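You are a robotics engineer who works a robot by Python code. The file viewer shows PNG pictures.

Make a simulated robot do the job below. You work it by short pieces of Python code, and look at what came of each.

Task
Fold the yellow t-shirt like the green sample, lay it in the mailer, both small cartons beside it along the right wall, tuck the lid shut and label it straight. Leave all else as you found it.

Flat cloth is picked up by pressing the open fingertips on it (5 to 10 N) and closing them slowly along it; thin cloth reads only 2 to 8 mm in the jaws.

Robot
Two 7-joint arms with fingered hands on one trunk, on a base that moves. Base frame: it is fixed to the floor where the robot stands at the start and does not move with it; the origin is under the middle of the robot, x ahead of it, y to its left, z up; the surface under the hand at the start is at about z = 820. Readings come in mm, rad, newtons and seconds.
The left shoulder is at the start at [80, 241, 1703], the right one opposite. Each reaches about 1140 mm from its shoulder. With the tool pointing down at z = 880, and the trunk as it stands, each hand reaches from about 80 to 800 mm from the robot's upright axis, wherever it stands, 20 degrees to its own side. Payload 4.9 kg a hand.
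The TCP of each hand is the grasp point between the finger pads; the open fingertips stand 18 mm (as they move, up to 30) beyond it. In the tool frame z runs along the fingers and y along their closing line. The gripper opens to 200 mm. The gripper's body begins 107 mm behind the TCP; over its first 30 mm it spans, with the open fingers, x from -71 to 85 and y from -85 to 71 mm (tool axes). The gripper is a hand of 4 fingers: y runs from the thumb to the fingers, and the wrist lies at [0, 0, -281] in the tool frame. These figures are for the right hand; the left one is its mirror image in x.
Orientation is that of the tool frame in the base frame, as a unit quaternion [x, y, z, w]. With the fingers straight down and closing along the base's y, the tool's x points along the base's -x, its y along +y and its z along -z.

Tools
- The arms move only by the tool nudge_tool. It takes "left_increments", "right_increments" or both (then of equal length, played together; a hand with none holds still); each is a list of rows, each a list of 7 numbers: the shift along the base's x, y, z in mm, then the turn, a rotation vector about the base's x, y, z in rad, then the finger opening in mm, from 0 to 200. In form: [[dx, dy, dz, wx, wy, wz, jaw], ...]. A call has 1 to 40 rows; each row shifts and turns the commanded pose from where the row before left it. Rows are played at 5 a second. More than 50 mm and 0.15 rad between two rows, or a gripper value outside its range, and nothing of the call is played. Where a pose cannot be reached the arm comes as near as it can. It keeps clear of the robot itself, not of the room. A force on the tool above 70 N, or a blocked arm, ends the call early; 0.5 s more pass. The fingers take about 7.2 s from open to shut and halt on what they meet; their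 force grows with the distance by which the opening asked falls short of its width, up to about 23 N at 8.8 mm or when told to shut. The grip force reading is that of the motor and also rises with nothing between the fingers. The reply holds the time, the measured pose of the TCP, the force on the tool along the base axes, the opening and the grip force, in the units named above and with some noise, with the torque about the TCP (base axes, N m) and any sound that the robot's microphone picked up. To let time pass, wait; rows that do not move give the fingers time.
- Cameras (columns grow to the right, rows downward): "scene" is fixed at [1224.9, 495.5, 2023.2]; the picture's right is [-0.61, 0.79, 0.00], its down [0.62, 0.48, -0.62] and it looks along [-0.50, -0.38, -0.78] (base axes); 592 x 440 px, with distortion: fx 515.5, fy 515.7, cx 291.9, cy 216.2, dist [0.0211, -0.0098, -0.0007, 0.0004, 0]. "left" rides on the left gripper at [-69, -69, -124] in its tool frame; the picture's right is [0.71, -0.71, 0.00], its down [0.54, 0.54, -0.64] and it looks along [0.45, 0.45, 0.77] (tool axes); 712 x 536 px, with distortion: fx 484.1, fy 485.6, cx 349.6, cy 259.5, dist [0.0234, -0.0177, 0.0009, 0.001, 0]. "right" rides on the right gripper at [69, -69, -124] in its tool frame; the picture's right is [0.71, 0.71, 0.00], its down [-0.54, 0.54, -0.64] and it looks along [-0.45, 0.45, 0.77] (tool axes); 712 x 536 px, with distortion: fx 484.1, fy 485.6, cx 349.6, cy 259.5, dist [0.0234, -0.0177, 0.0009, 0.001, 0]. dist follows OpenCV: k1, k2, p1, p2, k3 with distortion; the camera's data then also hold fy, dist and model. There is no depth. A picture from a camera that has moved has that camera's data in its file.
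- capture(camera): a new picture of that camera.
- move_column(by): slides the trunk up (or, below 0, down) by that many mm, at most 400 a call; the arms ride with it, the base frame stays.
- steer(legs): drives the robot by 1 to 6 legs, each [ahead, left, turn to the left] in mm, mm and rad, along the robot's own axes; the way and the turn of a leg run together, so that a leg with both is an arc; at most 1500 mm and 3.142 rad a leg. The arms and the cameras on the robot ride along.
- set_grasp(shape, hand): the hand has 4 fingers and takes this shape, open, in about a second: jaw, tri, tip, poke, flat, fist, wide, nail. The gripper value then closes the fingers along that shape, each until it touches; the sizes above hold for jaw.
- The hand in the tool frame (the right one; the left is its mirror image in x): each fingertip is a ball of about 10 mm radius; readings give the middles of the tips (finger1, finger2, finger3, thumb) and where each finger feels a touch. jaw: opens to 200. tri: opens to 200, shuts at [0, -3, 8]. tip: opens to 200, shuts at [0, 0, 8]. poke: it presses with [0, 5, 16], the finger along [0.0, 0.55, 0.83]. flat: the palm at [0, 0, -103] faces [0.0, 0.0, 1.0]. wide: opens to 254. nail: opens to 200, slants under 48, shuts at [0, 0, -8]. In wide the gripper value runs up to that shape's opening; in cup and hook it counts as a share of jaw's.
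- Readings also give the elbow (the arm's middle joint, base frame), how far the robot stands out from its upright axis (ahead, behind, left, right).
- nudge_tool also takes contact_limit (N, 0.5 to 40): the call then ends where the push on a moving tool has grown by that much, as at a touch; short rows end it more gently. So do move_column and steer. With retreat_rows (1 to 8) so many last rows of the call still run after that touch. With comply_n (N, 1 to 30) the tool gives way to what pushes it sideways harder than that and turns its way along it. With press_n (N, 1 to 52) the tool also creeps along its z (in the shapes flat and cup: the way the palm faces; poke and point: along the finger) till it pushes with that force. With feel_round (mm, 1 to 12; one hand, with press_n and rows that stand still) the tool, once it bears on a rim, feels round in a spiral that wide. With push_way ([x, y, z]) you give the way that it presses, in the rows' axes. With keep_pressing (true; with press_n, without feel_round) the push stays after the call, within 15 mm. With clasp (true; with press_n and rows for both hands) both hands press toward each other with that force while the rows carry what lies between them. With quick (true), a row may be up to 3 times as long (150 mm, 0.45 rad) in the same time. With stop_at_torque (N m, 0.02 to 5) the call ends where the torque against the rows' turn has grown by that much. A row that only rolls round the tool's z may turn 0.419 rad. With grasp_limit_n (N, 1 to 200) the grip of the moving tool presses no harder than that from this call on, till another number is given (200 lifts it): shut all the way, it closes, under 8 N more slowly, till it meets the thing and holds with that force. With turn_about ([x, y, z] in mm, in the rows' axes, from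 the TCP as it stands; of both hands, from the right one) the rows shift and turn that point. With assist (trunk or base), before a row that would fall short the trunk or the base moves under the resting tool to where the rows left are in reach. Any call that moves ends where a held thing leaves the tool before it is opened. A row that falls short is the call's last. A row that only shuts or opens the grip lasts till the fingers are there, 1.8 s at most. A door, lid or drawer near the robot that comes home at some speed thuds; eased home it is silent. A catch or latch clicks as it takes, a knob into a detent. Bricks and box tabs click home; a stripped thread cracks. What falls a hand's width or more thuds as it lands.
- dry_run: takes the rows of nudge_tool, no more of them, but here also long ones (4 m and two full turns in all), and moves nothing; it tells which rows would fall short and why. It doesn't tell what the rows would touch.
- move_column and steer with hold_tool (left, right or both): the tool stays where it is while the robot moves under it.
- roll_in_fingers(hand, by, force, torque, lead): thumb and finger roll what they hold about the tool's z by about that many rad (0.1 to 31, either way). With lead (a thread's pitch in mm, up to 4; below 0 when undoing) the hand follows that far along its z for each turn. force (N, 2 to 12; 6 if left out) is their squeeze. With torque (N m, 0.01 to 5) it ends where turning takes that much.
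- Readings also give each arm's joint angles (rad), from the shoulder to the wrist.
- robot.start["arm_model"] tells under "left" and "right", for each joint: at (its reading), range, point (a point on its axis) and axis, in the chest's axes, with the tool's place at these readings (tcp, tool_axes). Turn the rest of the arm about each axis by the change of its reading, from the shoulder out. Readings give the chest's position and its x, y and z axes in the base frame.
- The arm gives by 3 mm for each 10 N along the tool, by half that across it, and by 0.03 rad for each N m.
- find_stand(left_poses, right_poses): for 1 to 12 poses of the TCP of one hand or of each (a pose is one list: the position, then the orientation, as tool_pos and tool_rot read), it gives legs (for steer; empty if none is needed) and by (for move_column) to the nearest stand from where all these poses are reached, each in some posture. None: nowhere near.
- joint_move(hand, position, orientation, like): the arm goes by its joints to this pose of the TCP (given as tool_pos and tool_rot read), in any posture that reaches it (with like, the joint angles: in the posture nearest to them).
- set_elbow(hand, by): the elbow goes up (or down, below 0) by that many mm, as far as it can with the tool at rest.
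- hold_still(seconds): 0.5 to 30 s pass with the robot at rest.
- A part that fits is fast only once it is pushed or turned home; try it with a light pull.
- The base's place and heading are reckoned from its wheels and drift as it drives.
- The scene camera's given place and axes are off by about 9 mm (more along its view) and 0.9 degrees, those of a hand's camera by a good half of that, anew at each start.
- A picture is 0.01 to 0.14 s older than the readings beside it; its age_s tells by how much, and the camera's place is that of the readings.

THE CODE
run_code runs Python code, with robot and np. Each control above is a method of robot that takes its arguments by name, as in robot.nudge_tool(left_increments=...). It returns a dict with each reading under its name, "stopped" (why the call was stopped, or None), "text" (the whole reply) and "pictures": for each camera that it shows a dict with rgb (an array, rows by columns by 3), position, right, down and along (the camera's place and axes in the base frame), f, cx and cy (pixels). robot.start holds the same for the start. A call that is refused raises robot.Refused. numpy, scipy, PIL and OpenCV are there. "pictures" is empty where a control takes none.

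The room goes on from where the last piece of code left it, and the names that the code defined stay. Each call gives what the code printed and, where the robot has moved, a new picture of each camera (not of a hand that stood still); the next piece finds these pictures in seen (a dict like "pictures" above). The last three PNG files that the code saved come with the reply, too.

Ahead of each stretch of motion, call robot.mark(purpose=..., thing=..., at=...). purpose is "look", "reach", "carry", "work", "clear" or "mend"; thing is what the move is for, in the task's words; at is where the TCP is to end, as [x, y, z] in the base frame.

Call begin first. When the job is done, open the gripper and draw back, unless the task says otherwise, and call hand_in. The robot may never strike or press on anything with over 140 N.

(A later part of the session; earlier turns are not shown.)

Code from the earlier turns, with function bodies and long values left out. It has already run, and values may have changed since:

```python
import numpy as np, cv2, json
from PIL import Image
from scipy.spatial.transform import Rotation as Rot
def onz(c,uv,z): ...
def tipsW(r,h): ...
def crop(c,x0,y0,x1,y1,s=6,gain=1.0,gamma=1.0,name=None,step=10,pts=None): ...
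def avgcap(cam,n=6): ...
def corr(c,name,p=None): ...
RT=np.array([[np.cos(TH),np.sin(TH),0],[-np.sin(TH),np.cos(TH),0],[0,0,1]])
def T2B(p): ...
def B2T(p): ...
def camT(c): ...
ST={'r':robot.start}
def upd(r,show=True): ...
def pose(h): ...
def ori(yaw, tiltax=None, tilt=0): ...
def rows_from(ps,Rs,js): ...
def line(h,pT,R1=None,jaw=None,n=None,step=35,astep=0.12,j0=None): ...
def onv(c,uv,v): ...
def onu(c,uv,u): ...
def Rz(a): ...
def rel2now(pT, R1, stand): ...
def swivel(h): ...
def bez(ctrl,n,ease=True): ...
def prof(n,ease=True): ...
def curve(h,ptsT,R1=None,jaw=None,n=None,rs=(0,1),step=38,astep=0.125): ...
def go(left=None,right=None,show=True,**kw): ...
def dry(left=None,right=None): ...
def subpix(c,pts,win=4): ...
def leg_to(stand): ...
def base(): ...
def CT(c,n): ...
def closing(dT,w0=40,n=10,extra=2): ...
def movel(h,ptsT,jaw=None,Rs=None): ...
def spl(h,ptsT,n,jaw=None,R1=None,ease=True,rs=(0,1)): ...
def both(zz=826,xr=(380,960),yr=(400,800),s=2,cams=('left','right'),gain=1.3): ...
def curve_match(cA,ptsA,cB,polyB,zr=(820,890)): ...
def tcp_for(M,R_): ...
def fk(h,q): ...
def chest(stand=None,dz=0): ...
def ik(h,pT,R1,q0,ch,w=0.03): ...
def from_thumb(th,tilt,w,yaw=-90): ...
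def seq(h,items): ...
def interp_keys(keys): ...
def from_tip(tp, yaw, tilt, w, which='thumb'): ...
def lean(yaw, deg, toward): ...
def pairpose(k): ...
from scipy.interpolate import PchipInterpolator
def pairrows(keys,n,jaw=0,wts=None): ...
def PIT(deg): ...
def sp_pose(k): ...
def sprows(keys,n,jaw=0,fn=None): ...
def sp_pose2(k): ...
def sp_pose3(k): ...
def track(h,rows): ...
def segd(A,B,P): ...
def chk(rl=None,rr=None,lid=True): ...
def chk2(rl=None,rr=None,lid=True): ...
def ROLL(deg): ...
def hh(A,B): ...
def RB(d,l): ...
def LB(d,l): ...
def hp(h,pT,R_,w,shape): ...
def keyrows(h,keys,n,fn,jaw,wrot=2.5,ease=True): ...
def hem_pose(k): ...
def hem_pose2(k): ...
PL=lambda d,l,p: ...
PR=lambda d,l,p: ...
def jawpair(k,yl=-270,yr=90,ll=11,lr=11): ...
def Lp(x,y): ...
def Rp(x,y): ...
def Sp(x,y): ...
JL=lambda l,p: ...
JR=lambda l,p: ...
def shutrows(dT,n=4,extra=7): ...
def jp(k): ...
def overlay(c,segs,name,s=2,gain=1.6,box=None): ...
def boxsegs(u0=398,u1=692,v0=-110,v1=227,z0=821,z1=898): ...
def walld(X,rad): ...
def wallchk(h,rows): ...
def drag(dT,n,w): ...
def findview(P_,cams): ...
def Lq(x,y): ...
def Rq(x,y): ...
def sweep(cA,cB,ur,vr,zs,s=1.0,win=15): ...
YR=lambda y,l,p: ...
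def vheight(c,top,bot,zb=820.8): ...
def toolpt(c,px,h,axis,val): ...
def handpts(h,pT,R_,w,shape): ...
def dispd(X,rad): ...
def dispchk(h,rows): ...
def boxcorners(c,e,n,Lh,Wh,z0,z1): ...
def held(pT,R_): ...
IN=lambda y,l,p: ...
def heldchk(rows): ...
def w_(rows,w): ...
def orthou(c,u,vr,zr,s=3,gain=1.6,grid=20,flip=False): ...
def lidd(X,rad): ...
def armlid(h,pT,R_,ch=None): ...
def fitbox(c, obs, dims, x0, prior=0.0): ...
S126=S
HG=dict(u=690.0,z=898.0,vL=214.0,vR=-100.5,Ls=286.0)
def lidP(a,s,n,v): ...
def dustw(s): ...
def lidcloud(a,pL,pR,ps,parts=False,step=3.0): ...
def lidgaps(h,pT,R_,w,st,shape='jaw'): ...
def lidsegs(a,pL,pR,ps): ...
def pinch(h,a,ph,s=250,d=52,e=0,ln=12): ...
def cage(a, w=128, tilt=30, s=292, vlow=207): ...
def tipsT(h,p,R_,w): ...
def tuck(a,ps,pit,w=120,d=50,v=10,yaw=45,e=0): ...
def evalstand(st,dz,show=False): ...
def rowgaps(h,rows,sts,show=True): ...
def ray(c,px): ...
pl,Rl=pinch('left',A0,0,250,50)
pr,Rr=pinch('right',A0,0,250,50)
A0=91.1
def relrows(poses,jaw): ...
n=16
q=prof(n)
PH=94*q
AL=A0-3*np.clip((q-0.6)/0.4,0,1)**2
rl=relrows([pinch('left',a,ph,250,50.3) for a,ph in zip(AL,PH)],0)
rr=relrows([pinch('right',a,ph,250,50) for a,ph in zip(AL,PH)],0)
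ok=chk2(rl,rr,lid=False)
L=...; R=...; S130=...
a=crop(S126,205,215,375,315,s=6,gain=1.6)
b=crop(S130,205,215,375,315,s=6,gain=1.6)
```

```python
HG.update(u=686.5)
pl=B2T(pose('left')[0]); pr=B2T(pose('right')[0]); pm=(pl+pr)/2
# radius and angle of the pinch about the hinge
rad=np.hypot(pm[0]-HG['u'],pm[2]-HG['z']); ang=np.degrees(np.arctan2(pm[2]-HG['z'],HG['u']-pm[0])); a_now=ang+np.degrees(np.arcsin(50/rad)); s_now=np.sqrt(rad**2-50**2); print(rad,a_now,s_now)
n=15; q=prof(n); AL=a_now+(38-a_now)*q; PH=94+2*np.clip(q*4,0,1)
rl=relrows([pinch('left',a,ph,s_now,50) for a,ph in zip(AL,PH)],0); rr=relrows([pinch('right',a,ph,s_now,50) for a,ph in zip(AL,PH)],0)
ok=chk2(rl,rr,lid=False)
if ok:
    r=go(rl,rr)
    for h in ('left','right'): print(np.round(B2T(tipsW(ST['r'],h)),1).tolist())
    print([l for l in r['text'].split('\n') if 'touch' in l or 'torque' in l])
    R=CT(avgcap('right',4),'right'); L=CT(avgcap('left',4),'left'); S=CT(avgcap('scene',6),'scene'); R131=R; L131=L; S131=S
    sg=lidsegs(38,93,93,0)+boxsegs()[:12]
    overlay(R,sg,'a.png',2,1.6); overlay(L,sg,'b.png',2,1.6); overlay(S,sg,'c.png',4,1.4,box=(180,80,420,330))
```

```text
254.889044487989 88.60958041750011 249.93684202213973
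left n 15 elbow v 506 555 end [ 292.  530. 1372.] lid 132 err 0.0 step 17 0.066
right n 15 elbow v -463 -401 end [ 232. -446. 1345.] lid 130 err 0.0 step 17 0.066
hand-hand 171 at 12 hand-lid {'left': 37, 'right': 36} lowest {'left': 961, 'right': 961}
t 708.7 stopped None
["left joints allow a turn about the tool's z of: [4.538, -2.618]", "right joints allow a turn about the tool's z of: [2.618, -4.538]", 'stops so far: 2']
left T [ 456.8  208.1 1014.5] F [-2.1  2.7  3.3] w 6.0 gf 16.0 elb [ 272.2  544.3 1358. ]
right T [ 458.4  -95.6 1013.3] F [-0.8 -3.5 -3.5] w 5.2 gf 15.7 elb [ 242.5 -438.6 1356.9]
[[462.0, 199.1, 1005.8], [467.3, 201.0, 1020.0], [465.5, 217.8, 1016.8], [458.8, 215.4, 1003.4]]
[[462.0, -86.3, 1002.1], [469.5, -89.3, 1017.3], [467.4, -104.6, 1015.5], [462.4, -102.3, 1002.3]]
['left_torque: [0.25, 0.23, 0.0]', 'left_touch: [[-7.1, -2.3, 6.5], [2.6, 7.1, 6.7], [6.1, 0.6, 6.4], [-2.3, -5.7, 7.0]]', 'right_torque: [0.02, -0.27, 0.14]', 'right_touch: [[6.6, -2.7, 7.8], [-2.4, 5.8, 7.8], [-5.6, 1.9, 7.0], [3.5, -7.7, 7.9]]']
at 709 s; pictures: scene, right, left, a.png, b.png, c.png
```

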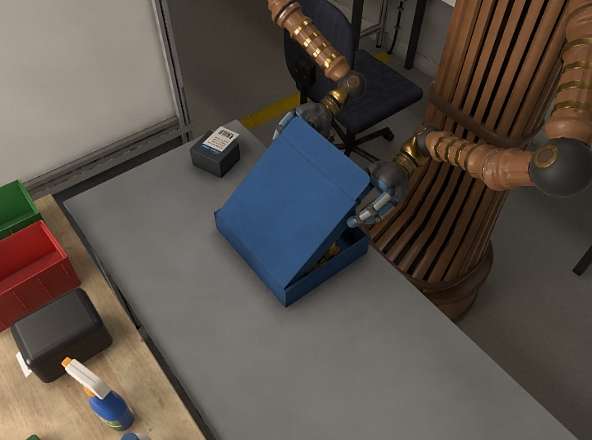

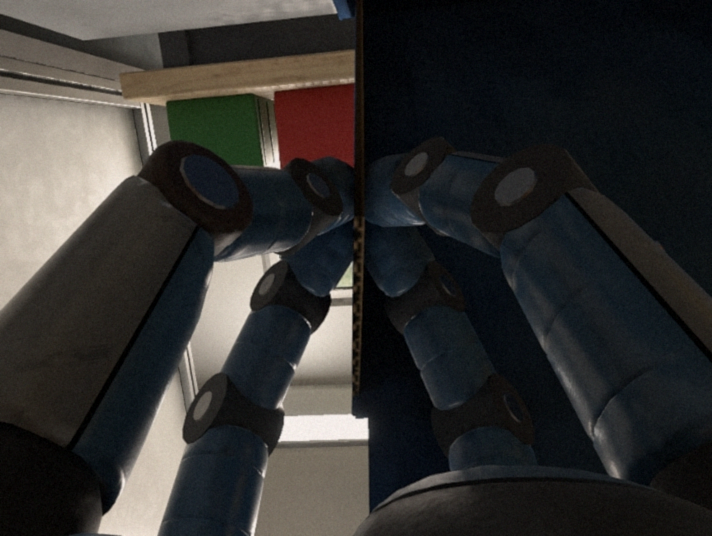

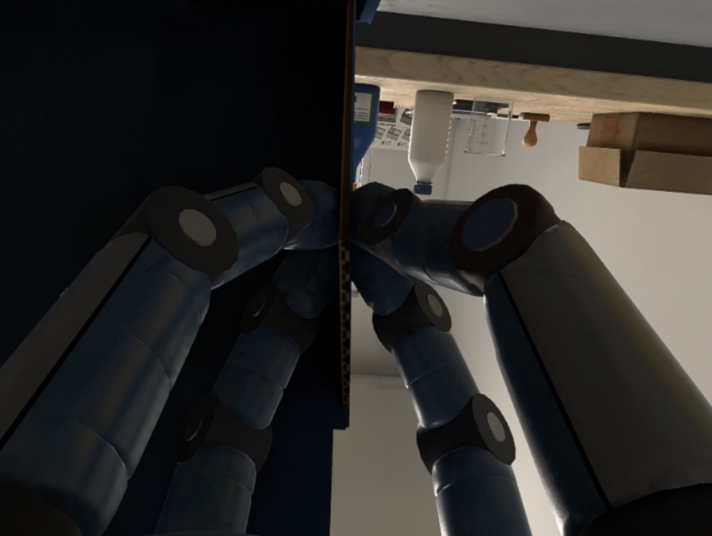

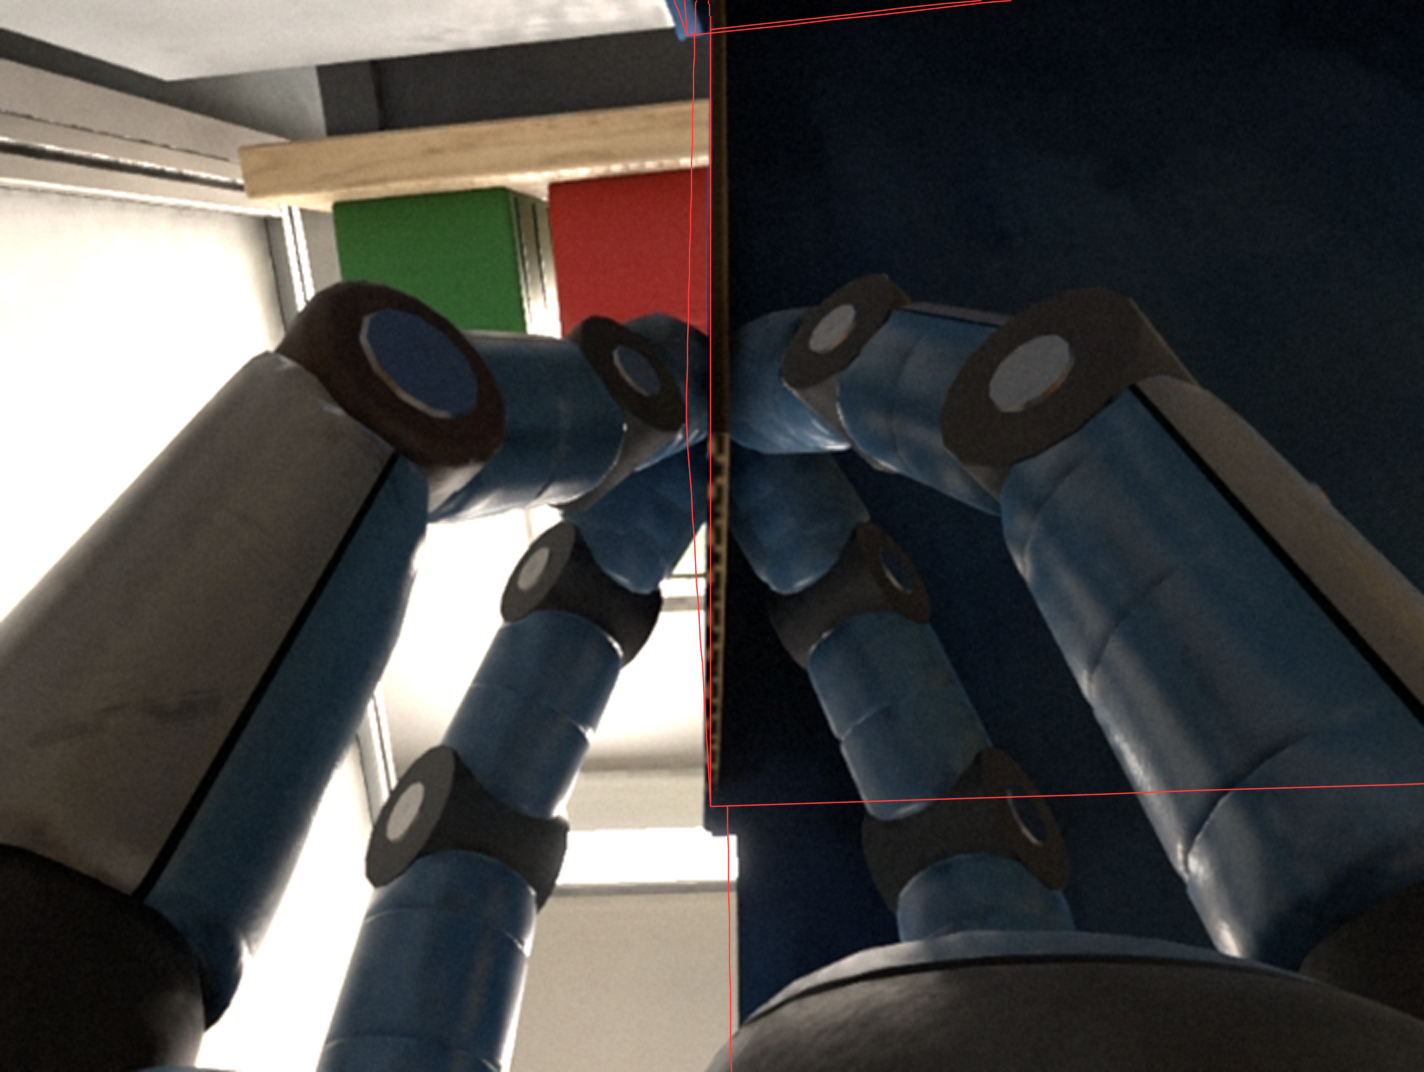

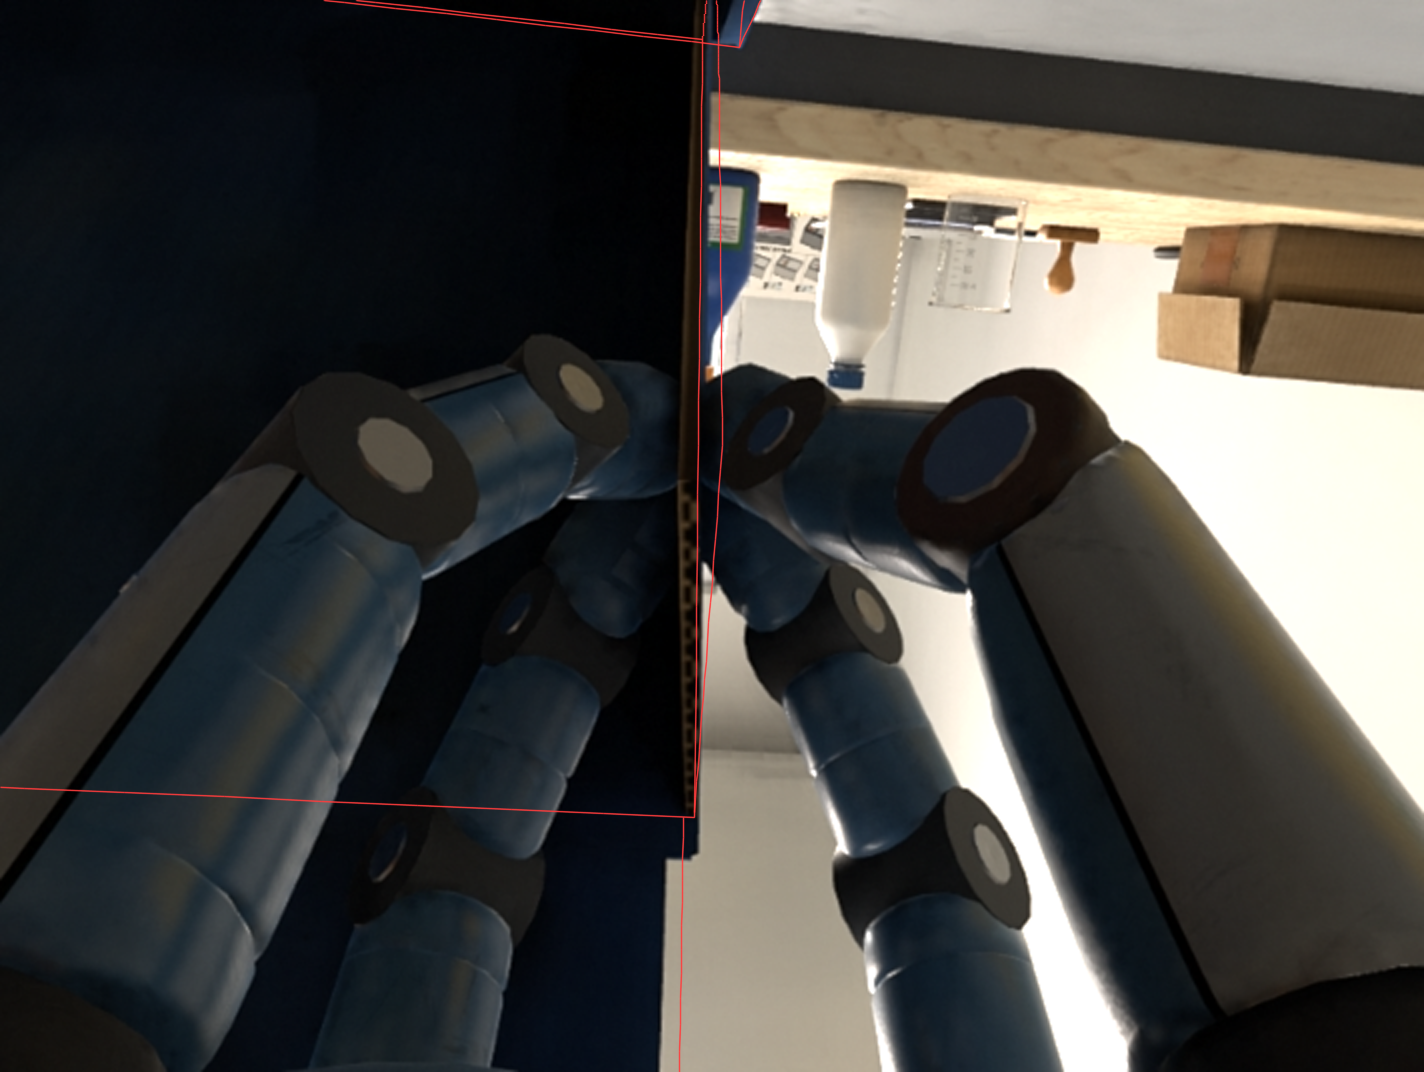

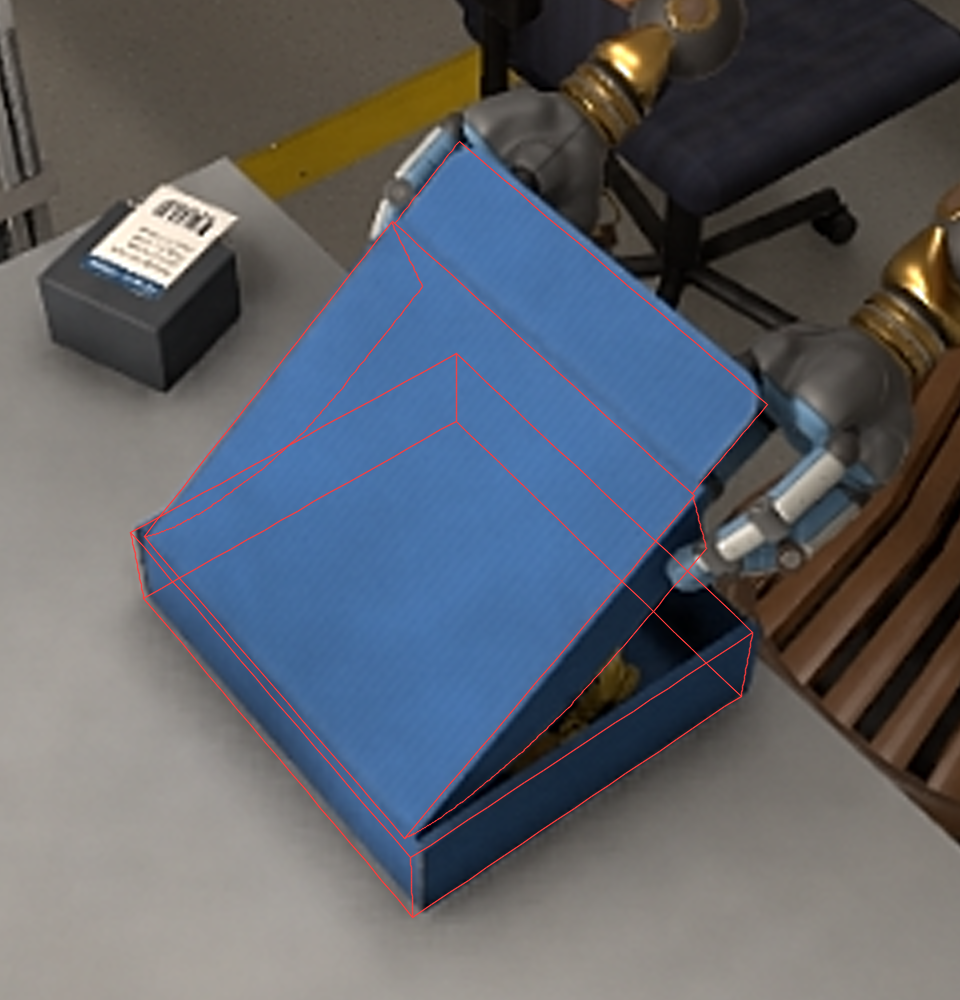

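```python
def slerp(Ra,Rb,t): return Rot.from_rotvec((Rb*Ra.inv()).as_rotvec()*t)*Ra
def clampP(a,s=281,n=35,v=208,tilt=6):
    R_=PIT(-a)*lean(-225,90-tilt,(0,1)); return lidP(a,s,n,v)-8*(R_.apply([0,0,1.])@RT),R_
def keyposes(keys,n,ease=True,wrot=2.0):
    # keys: [(pT,R)], smooth interpolation of position and of the turn
    P=np.array([k[0] for k in keys]); R0_=keys[0][1]; RV=np.array([(k[1]*R0_.inv()).as_rotvec() for k in keys])
    ang=np.array([np.degrees((keys[i+1][1]*keys[i][1].inv()).magnitude()) for i in range(len(keys)-1)])
    dd=np.r_[0,np.cumsum(np.hypot(np.linalg.norm(np.diff(P,axis=0),axis=1),wrot*ang)+1e-3)]
    K=PchipInterpolator(dd,np.c_[P,RV])(prof(n,ease)*dd[-1])
    return [(k[:3],Rot.from_rotvec(k[3:])*R0_) for k in K]
def posegaps(h,poses,ws,sts):
    out=[lidgaps(h,p,R_,w,sts[i] if isinstance(sts,list) else sts) for i,((p,R_),w) in enumerate(zip(poses,ws))]
    return out
A=33
P0=pinch('left',A,87.5,250,50); Rc=clampP(A)[1]
keys=[P0,pinch('left',A,87.5,262,58),pinch('left',A,87.5,292,64),(lidP(A,298,58,245),slerp(P0[1],Rc,.22)),(lidP(A,292,45,264),slerp(P0[1],Rc,.6)),(lidP(A,283,36,258),slerp(P0[1],Rc,.92)),clampP(A,v=240)]
n=22; PS=keyposes(keys,n,wrot=1.0); ws=[22]+list(np.minimum(135,22+5.5*np.arange(1,n+1)))
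ws=[22]+[min(135,w) for w in [24,27,30,34,38,43,48,54,60,66,72,78,84,90,96,102,108,114,120,126,132,135]]
G=posegaps('left',PS,ws,(A,87,87,0))
q=np.array(ST['r']['left_joint angles']); ch=chest()
for (p,R_),w,g in zip(PS,ws,G):
    q,e,E,W=ik('left',p,R_,q,ch); print(np.round(p),w,g,e,np.round(E),np.round(q,2))
```

```text
[450. 215. 992.] 22 {'lid': 11, 'L': 3, 'R': 263, 'T': 8, 'wall': 59} 0.1 [ 210.  576. 1300.] [ 0.81  1.1  -2.51  2.05 -0.56 -1.52  1.2 ]
[446. 215. 992.] 24 {'lid': 13, 'L': 4, 'R': 262, 'T': 10, 'wall': 59} 0.0 [ 201.  580. 1294.] [ 0.84  1.08 -2.51  2.05 -0.58 -1.51  1.18]
[439. 215. 992.] 27 {'lid': 17, 'L': 5, 'R': 262, 'T': 12, 'wall': 58} 0.0 [ 183.  587. 1283.] [ 0.89  1.05 -2.51  2.06 -0.61 -1.49  1.14]
[431. 216. 993.] 30 {'lid': 21, 'L': 6, 'R': 262, 'T': 15, 'wall': 58} 0.0 [ 154.  596. 1264.] [ 0.97  1.   -2.51  2.07 -0.66 -1.46  1.07]
[421. 216. 995.] 34 {'lid': 24, 'L': 7, 'R': 262, 'T': 17, 'wall': 60} 0.8 [  85.  604. 1228.] [ 1.15  0.9  -2.51  2.09 -0.74 -1.35  0.92]
[412. 216. 999.] 38 {'lid': 27, 'L': 12, 'R': 262, 'T': 17, 'wall': 62} 6.4 [  84.  604. 1227.] [ 1.15  0.89 -2.51  2.11 -0.73 -1.37  0.9 ]
[ 407.  216. 1003.] 43 {'lid': 28, 'L': 16, 'R': 261, 'T': 15, 'wall': 65} 9.3 [  88.  604. 1230.] [ 1.14  0.9  -2.51  2.13 -0.72 -1.39  0.89]
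[ 406.  218. 1005.] 48 {'lid': 28, 'L': 18, 'R': 263, 'T': 12, 'wall': 66} 11.1 [  82.  610. 1232.] [ 1.17  0.91 -2.51  2.14 -0.72 -1.36  0.88]
[ 406.  224. 1007.] 54 {'lid': 25, 'L': 16, 'R': 272, 'T': 9, 'wall': 68} 15.4 [  51.  627. 1236.] [ 1.27  0.92 -2.51  2.17 -0.7  -1.21  0.84]
[ 405.  233. 1009.] 60 {'lid': 24, 'L': 15, 'R': 285, 'T': 6, 'wall': 71} 16.4 [-1.000e+00  6.450e+02  1.238e+03] [ 1.44  0.93 -2.51  2.18 -0.68 -0.96  0.76]
[ 405.  241. 1011.] 66 {'lid': 24, 'L': 16, 'R': 294, 'T': 4, 'wall': 74} 10.4 [ -57.  652. 1238.] [ 1.6   0.92 -2.51  2.18 -0.64 -0.7   0.67]
[ 405.  247. 1012.] 72 {'lid': 24, 'L': 19, 'R': 301, 'T': 2, 'wall': 76} 0.1 [ -78.  661. 1248.] [ 1.66  0.96 -2.51  2.16 -0.64 -0.53  0.69]
[ 406.  252. 1014.] 78 {'lid': 24, 'L': 22, 'R': 307, 'T': 3, 'wall': 79} 0.0 [ -72.  676. 1268.] [ 1.64  1.01 -2.47  2.13 -0.61 -0.37  0.73]
[ 409.  257. 1016.] 84 {'lid': 26, 'L': 24, 'R': 312, 'T': 5, 'wall': 82} 0.0 [ -64.  688. 1284.] [ 1.63  1.05 -2.42  2.09 -0.58 -0.19  0.77]
[ 412.  261. 1017.] 90 {'lid': 28, 'L': 27, 'R': 317, 'T': 10, 'wall': 82} 0.0 [ -55.  694. 1295.] [ 1.6   1.07 -2.36  2.02 -0.56  0.    0.8 ]
[ 415.  263. 1018.] 96 {'lid': 31, 'L': 30, 'R': 321, 'T': 11, 'wall': 80} 0.0 [ -41.  696. 1299.] [ 1.57  1.08 -2.31  1.94 -0.52  0.2   0.82]
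[ 418.  264. 1020.] 102 {'lid': 34, 'L': 33, 'R': 323, 'T': 12, 'wall': 76} 0.0 [ -22.  695. 1300.] [ 1.53  1.08 -2.26  1.84 -0.49  0.39  0.82]
[ 421.  263. 1020.] 108 {'lid': 37, 'L': 36, 'R': 326, 'T': 14, 'wall': 70} 0.0 [   4.  690. 1299.] [ 1.46  1.08 -2.21  1.73 -0.45  0.58  0.82]
[ 425.  262. 1021.] 114 {'lid': 41, 'L': 40, 'R': 329, 'T': 17, 'wall': 64} 0.0 [  36.  680. 1296.] [ 1.38  1.06 -2.16  1.61 -0.42  0.77  0.82]
[ 428.  260. 1022.] 120 {'lid': 37, 'L': 35, 'R': 331, 'T': 20, 'wall': 58} 0.0 [  68.  667. 1292.] [ 1.29  1.05 -2.12  1.48 -0.39  0.95  0.81]
[ 430.  257. 1022.] 126 {'lid': 30, 'L': 28, 'R': 332, 'T': 23, 'wall': 51} 0.0 [  96.  652. 1288.] [ 1.21  1.04 -2.08  1.37 -0.36  1.09  0.8 ]
[ 432.  252. 1022.] 132 {'lid': 23, 'L': 21, 'R': 330, 'T': 22, 'wall': 45} 0.0 [ 115.  639. 1285.] [ 1.15  1.03 -2.06  1.3  -0.35  1.18  0.8 ]
[ 432.  248. 1022.] 135 {'lid': 19, 'L': 17, 'R': 324, 'T': 21, 'wall': 42} 0.0 [ 124.  632. 1284.] [ 1.12  1.02 -2.05  1.27 -0.34  1.22  0.79]
at 709 s; pictures: none, as the robot has not moved
```

```python
A=36
P0=pinch('left',A,87.5,250,50); Rc=clampP(A)[1]
k2=pinch('left',A,87.5,288,65,ln=7)
keys=[P0,pinch('left',A,87.5,262,58,ln=10),k2,(lidP(A,295,63,247),slerp(k2[1],Rc,.25)),(lidP(A,291,47,266),slerp(k2[1],Rc,.62)),(lidP(A,283,36,258),slerp(k2[1],Rc,.92)),clampP(A,v=238)]
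n=22; PS=keyposes(keys,n,wrot=1.0)
ws=[22]+[min(135,w) for w in [24,27,30,34,38,43,48,54,60,66,72,78,84,90,96,102,108,114,120,126,132,135]]
G=posegaps('left',PS,ws,(A,87,87,0))
q=np.array(ST['r']['left_joint angles']); ch=chest()
for (p,R_),w,g in zip(PS,ws,G):
    q,e,E,W=ik('left',p,R_,q,ch); print(np.round(p),w,g,e,np.round(E),np.round(q,2))
print(ST['r']['left_joint angles'],ST['r']['right_joint angles'])
m=4; AL=np.linspace(38,A,m+1); PH=np.array([96,95.5,93.5,90.5,87.5])
rl0=relrows([pinch('left',a,ph,250,50) for a,ph in zip(AL,PH)],0); rr0=relrows([pinch('right',a,ph,250,50) for a,ph in zip(AL,PH)],0)
rl1=relrows(PS,ws[1:])
print(robot.dry_run(left_increments=rl0+rl1)['text']); print(max(np.linalg.norm(x[3:6]) for x in rl1))
```

```text
[ 455.  215. 1005.] 22 {'lid': 11, 'L': 3, 'R': 263, 'T': 8, 'wall': 75} 0.0 [ 251.  563. 1343.] [ 0.72  1.21 -2.51  2.09 -0.42 -1.55  1.28]
[ 451.  215. 1005.] 24 {'lid': 13, 'L': 4, 'R': 262, 'T': 9, 'wall': 74} 0.0 [ 250.  565. 1342.] [ 0.72  1.2  -2.51  2.1  -0.42 -1.55  1.27]
[ 445.  215. 1005.] 27 {'lid': 16, 'L': 5, 'R': 262, 'T': 11, 'wall': 74} 0.0 [ 247.  568. 1342.] [ 0.73  1.2  -2.51  2.12 -0.41 -1.55  1.26]
[ 436.  216. 1006.] 30 {'lid': 19, 'L': 6, 'R': 261, 'T': 13, 'wall': 74} 0.0 [ 243.  571. 1340.] [ 0.75  1.2  -2.51  2.14 -0.4  -1.56  1.25]
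[ 427.  216. 1009.] 34 {'lid': 23, 'L': 7, 'R': 261, 'T': 14, 'wall': 76} 0.0 [ 239.  575. 1338.] [ 0.76  1.2  -2.51  2.17 -0.39 -1.57  1.22]
[ 419.  216. 1013.] 38 {'lid': 25, 'L': 10, 'R': 260, 'T': 13, 'wall': 78} 0.0 [ 236.  578. 1339.] [ 0.77  1.2  -2.51  2.19 -0.38 -1.58  1.21]
[ 415.  216. 1015.] 43 {'lid': 25, 'L': 14, 'R': 259, 'T': 11, 'wall': 80} 0.0 [ 236.  581. 1342.] [ 0.78  1.2  -2.5   2.21 -0.37 -1.57  1.21]
[ 413.  220. 1016.] 48 {'lid': 25, 'L': 14, 'R': 264, 'T': 9, 'wall': 81} 0.0 [ 219.  600. 1342.] [ 0.84  1.21 -2.51  2.23 -0.39 -1.5   1.18]
[ 412.  227. 1018.] 54 {'lid': 26, 'L': 12, 'R': 275, 'T': 7, 'wall': 83} 0.0 [ 169.  638. 1335.] [ 0.99  1.19 -2.51  2.24 -0.47 -1.32  1.09]
[ 411.  236. 1019.] 60 {'lid': 27, 'L': 12, 'R': 288, 'T': 5, 'wall': 84} 0.0 [ 118.  670. 1335.] [ 1.14  1.19 -2.51  2.24 -0.52 -1.09  1.04]
[ 411.  244. 1020.] 66 {'lid': 26, 'L': 14, 'R': 297, 'T': 3, 'wall': 86} 0.0 [  89.  692. 1350.] [ 1.23  1.22 -2.51  2.23 -0.56 -0.88  1.06]
[ 411.  249. 1021.] 72 {'lid': 26, 'L': 17, 'R': 303, 'T': 3, 'wall': 88} 0.0 [  76.  705. 1367.] [ 1.27  1.27 -2.5   2.2  -0.62 -0.7   1.13]
[ 412.  254. 1023.] 78 {'lid': 26, 'L': 20, 'R': 310, 'T': 7, 'wall': 89} 0.0 [  56.  715. 1375.] [ 1.32  1.28 -2.47  2.16 -0.69 -0.5   1.19]
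[ 415.  259. 1025.] 84 {'lid': 26, 'L': 24, 'R': 315, 'T': 9, 'wall': 90} 0.0 [  26.  720. 1366.] [ 1.4   1.26 -2.41  2.1  -0.75 -0.26  1.23]
[ 418.  263. 1028.] 90 {'lid': 28, 'L': 27, 'R': 319, 'T': 13, 'wall': 90} 0.0 [  -4.  716. 1344.] [ 1.48  1.2  -2.33  2.02 -0.77  0.01  1.21]
[ 421.  265. 1030.] 96 {'lid': 31, 'L': 30, 'R': 323, 'T': 14, 'wall': 89} 0.0 [ -15.  706. 1322.] [ 1.51  1.14 -2.26  1.94 -0.73  0.25  1.16]
[ 424.  266. 1031.] 102 {'lid': 34, 'L': 33, 'R': 326, 'T': 15, 'wall': 85} 0.0 [ -10.  697. 1306.] [ 1.5   1.09 -2.19  1.84 -0.68  0.46  1.11]
[ 428.  265. 1033.] 108 {'lid': 37, 'L': 36, 'R': 328, 'T': 16, 'wall': 80} 0.0 [   8.  685. 1294.] [ 1.45  1.05 -2.13  1.72 -0.63  0.67  1.07]
[ 432.  263. 1034.] 114 {'lid': 41, 'L': 40, 'R': 330, 'T': 19, 'wall': 74} 0.0 [  35.  672. 1283.] [ 1.38  1.02 -2.07  1.59 -0.57  0.86  1.03]
[ 435.  260. 1035.] 120 {'lid': 35, 'L': 33, 'R': 332, 'T': 21, 'wall': 68} 0.0 [  63.  657. 1276.] [ 1.3   1.   -2.02  1.47 -0.53  1.02  0.99]
[ 437.  256. 1035.] 126 {'lid': 28, 'L': 26, 'R': 332, 'T': 22, 'wall': 62} 0.0 [  87.  643. 1271.] [ 1.23  0.98 -1.98  1.37 -0.5   1.14  0.97]
[ 439.  250. 1036.] 132 {'lid': 21, 'L': 19, 'R': 328, 'T': 21, 'wall': 56} 0.0 [ 103.  632. 1268.] [ 1.17  0.97 -1.96  1.31 -0.48  1.22  0.95]
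[ 439.  246. 1036.] 135 {'lid': 17, 'L': 16, 'R': 322, 'T': 20, 'wall': 53} 0.0 [ 111.  626. 1266.] [ 1.15  0.96 -1.95  1.28 -0.47  1.25  0.95]
[0.651, 1.241, -2.484, 2.121, -0.321, -1.618, 1.454] [0.777, 1.239, -2.498, 2.14, -0.379, -1.545, 1.4]
every row is in reach
left fingertips at the last pose, as now bent (base frame): [[472.0, 130.0, 1034.0], [480.0, 127.0, 1046.0], [493.0, 124.0, 1035.0], [484.0, 128.0, 1024.0]]
0.13398492533293757
at 709 s; pictures: scene
```

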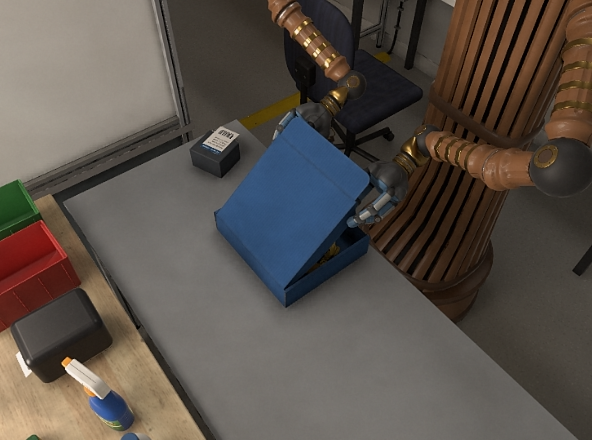

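```python
r=go(rl0,rr0)
for h in ('left','right'): print(np.round(B2T(tipsW(ST['r'],h)),1).tolist())
print([l for l in r['text'].split('\n') if 'touch' in l or 'torque' in l])
R=CT(avgcap('right',8),'right'); L=CT(avgcap('left',8),'left'); S=CT(avgcap('scene',8),'scene'); R132=R; L132=L; S132=S
a=crop(R,315,0,395,70,s=8,gain=3.5,gamma=0.8); b=crop(L,315,0,395,70,s=8,gain=3.5,gamma=0.8)
Image.fromarray(np.hstack([a,b])).save('a.png'); crop(S,205,190,380,315,s=7,gain=2.0,name='b.png')
```

```text
t 710.1 stopped None
["left joints allow a turn about the tool's z of: [4.363, -2.618]", "right joints allow a turn about the tool's z of: [2.618, -4.189]", 'stops so far: 2']
left T [ 453.2  216.2 1005.2] F [-2.1  1.3  4.2] w 6.0 gf 16.6 elb [ 257.9  556.3 1349. ]
right T [ 455.  -103.  1004.9] F [ 0.2 -4.9 -1.9] w 4.9 gf 15.8 elb [ 234.7 -444.6 1353. ]
[[458.0, 207.9, 995.6], [462.9, 207.6, 1010.1], [462.7, 224.7, 1008.9], [456.3, 224.6, 995.1]]
[[458.3, -94.9, 992.8], [465.4, -95.3, 1008.5], [464.7, -110.8, 1008.5], [460.0, -110.7, 995.0]]
['left_torque: [0.11, 0.25, 0.01]', 'left_touch: [[-6.9, -3.4, 6.9], [2.5, 6.9, 6.9], [5.2, 0.1, 7.0], [-1.9, -6.4, 6.7]]', 'right_torque: [0.2, 0.13, 0.56]', 'right_touch: [[7.3, -2.6, 8.0], [-2.7, 5.8, 7.6], [-5.1, 1.9, 6.1], [2.3, -7.4, 7.8]]']
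at 710 s; pictures: scene, right, left, a.png, b.png
```

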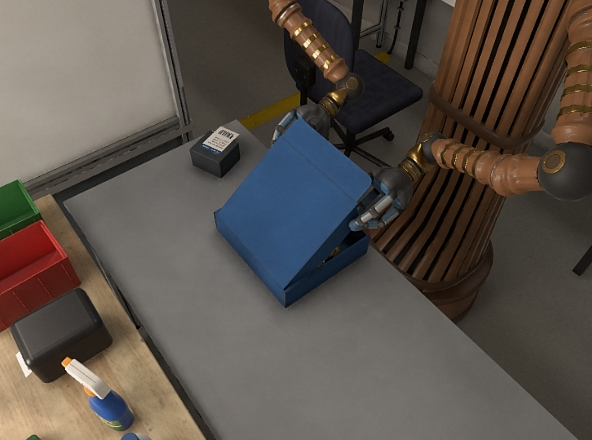

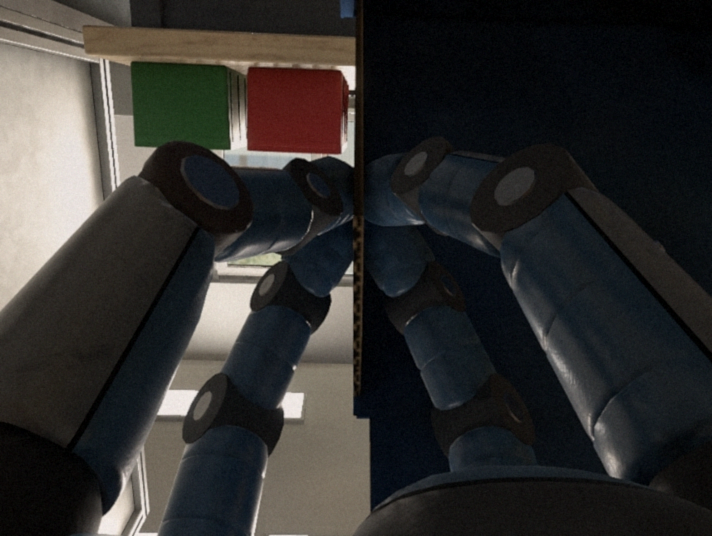

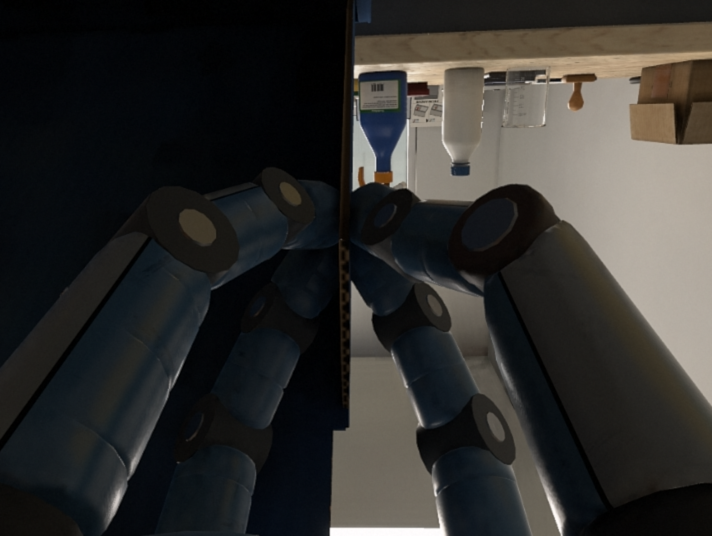

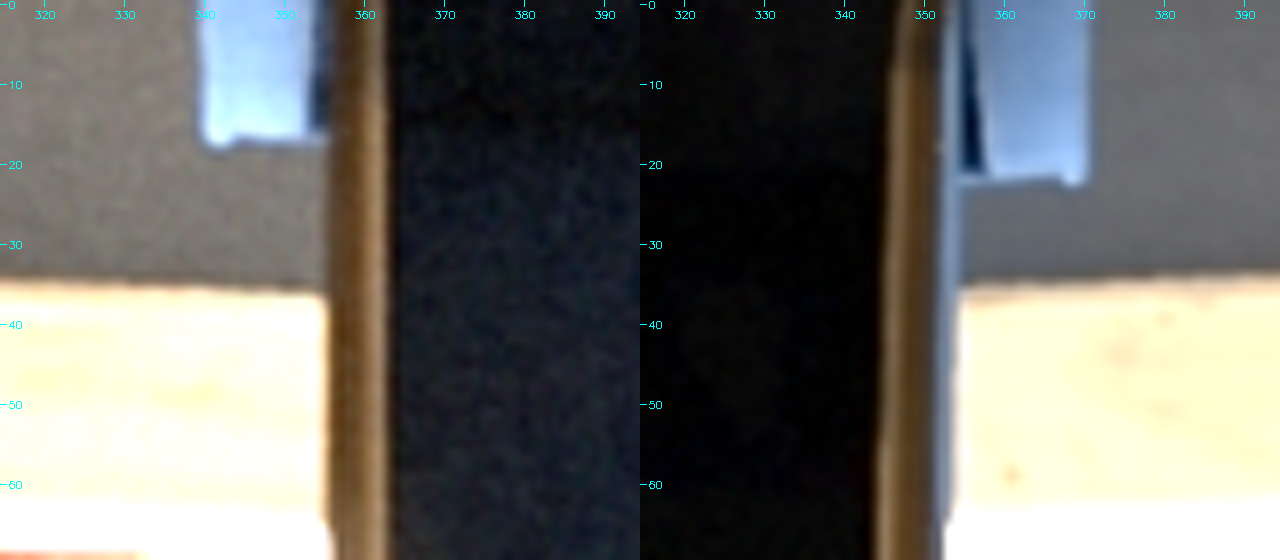

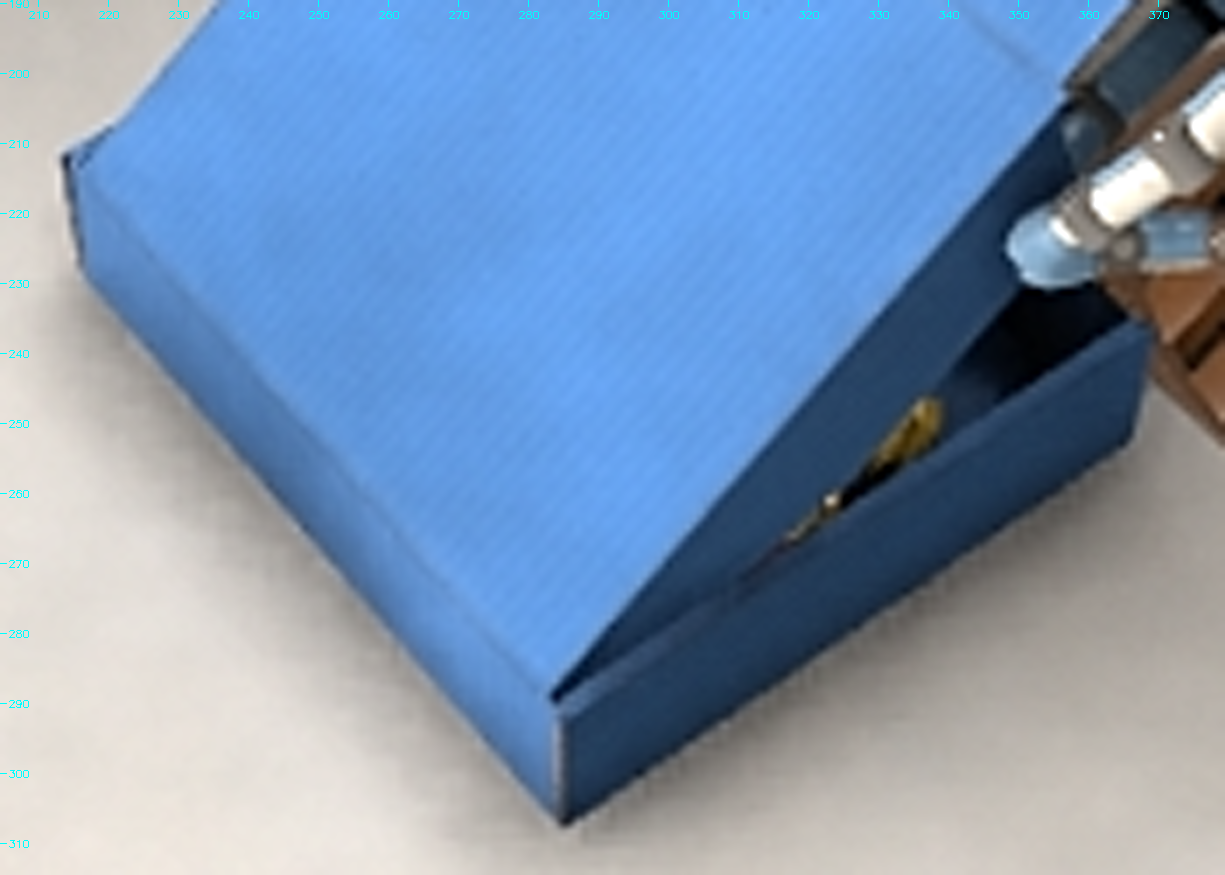

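```python
robot.mark(purpose='reach',thing='left front corner of the mailer lid',at=[float(x) for x in T2B(clampP(36)[0])])
r=go([[0,0,0,0,0,0,22]],None,show=False); print(r['stopped'])
rl=seq('left',[(p,R_,w) for (p,R_),w in zip(PS[1:],ws[1:])])
r=go(rl,None)
print([l for l in r['text'].split('\n') if 'touch' in l or 'torque' in l])
R=CT(avgcap('right',6),'right'); L=CT(avgcap('left',6),'left'); S=CT(avgcap('scene',8),'scene'); R133=R; L133=L; S133=S
sg=lidsegs(36,87,87,0)+boxsegs()[:12]
overlay(L,sg,'a.png',2,1.8); overlay(S,sg,'b.png',4,1.4,box=(180,80,440,330))
```

```text
None
t 717.3 stopped None
["left joints allow a turn about the tool's z of: [4.189, -2.618]", 'stops so far: 2']
left T [ 438.4  246.6 1035.7] F [-2.9 -0.8 -1.1] w 134.2 gf 0.0 elb [  89.5  616.6 1244. ]
right T [ 454.5 -102.1 1005.7] F [ 0.9 -4.6 -1.5] w 4.7 gf 15.5 elb [ 234.7 -444.6 1352. ]
['left_torque: [-0.3, -0.23, 0.43]', 'right_torque: [0.19, 0.05, 0.59]', 'right_touch: [[7.0, -2.5, 8.1], [-2.8, 7.0, 8.2], [-6.1, 1.6, 6.7], [3.1, -5.9, 7.1]]']
at 717 s; pictures: scene, left, a.png, b.png
```

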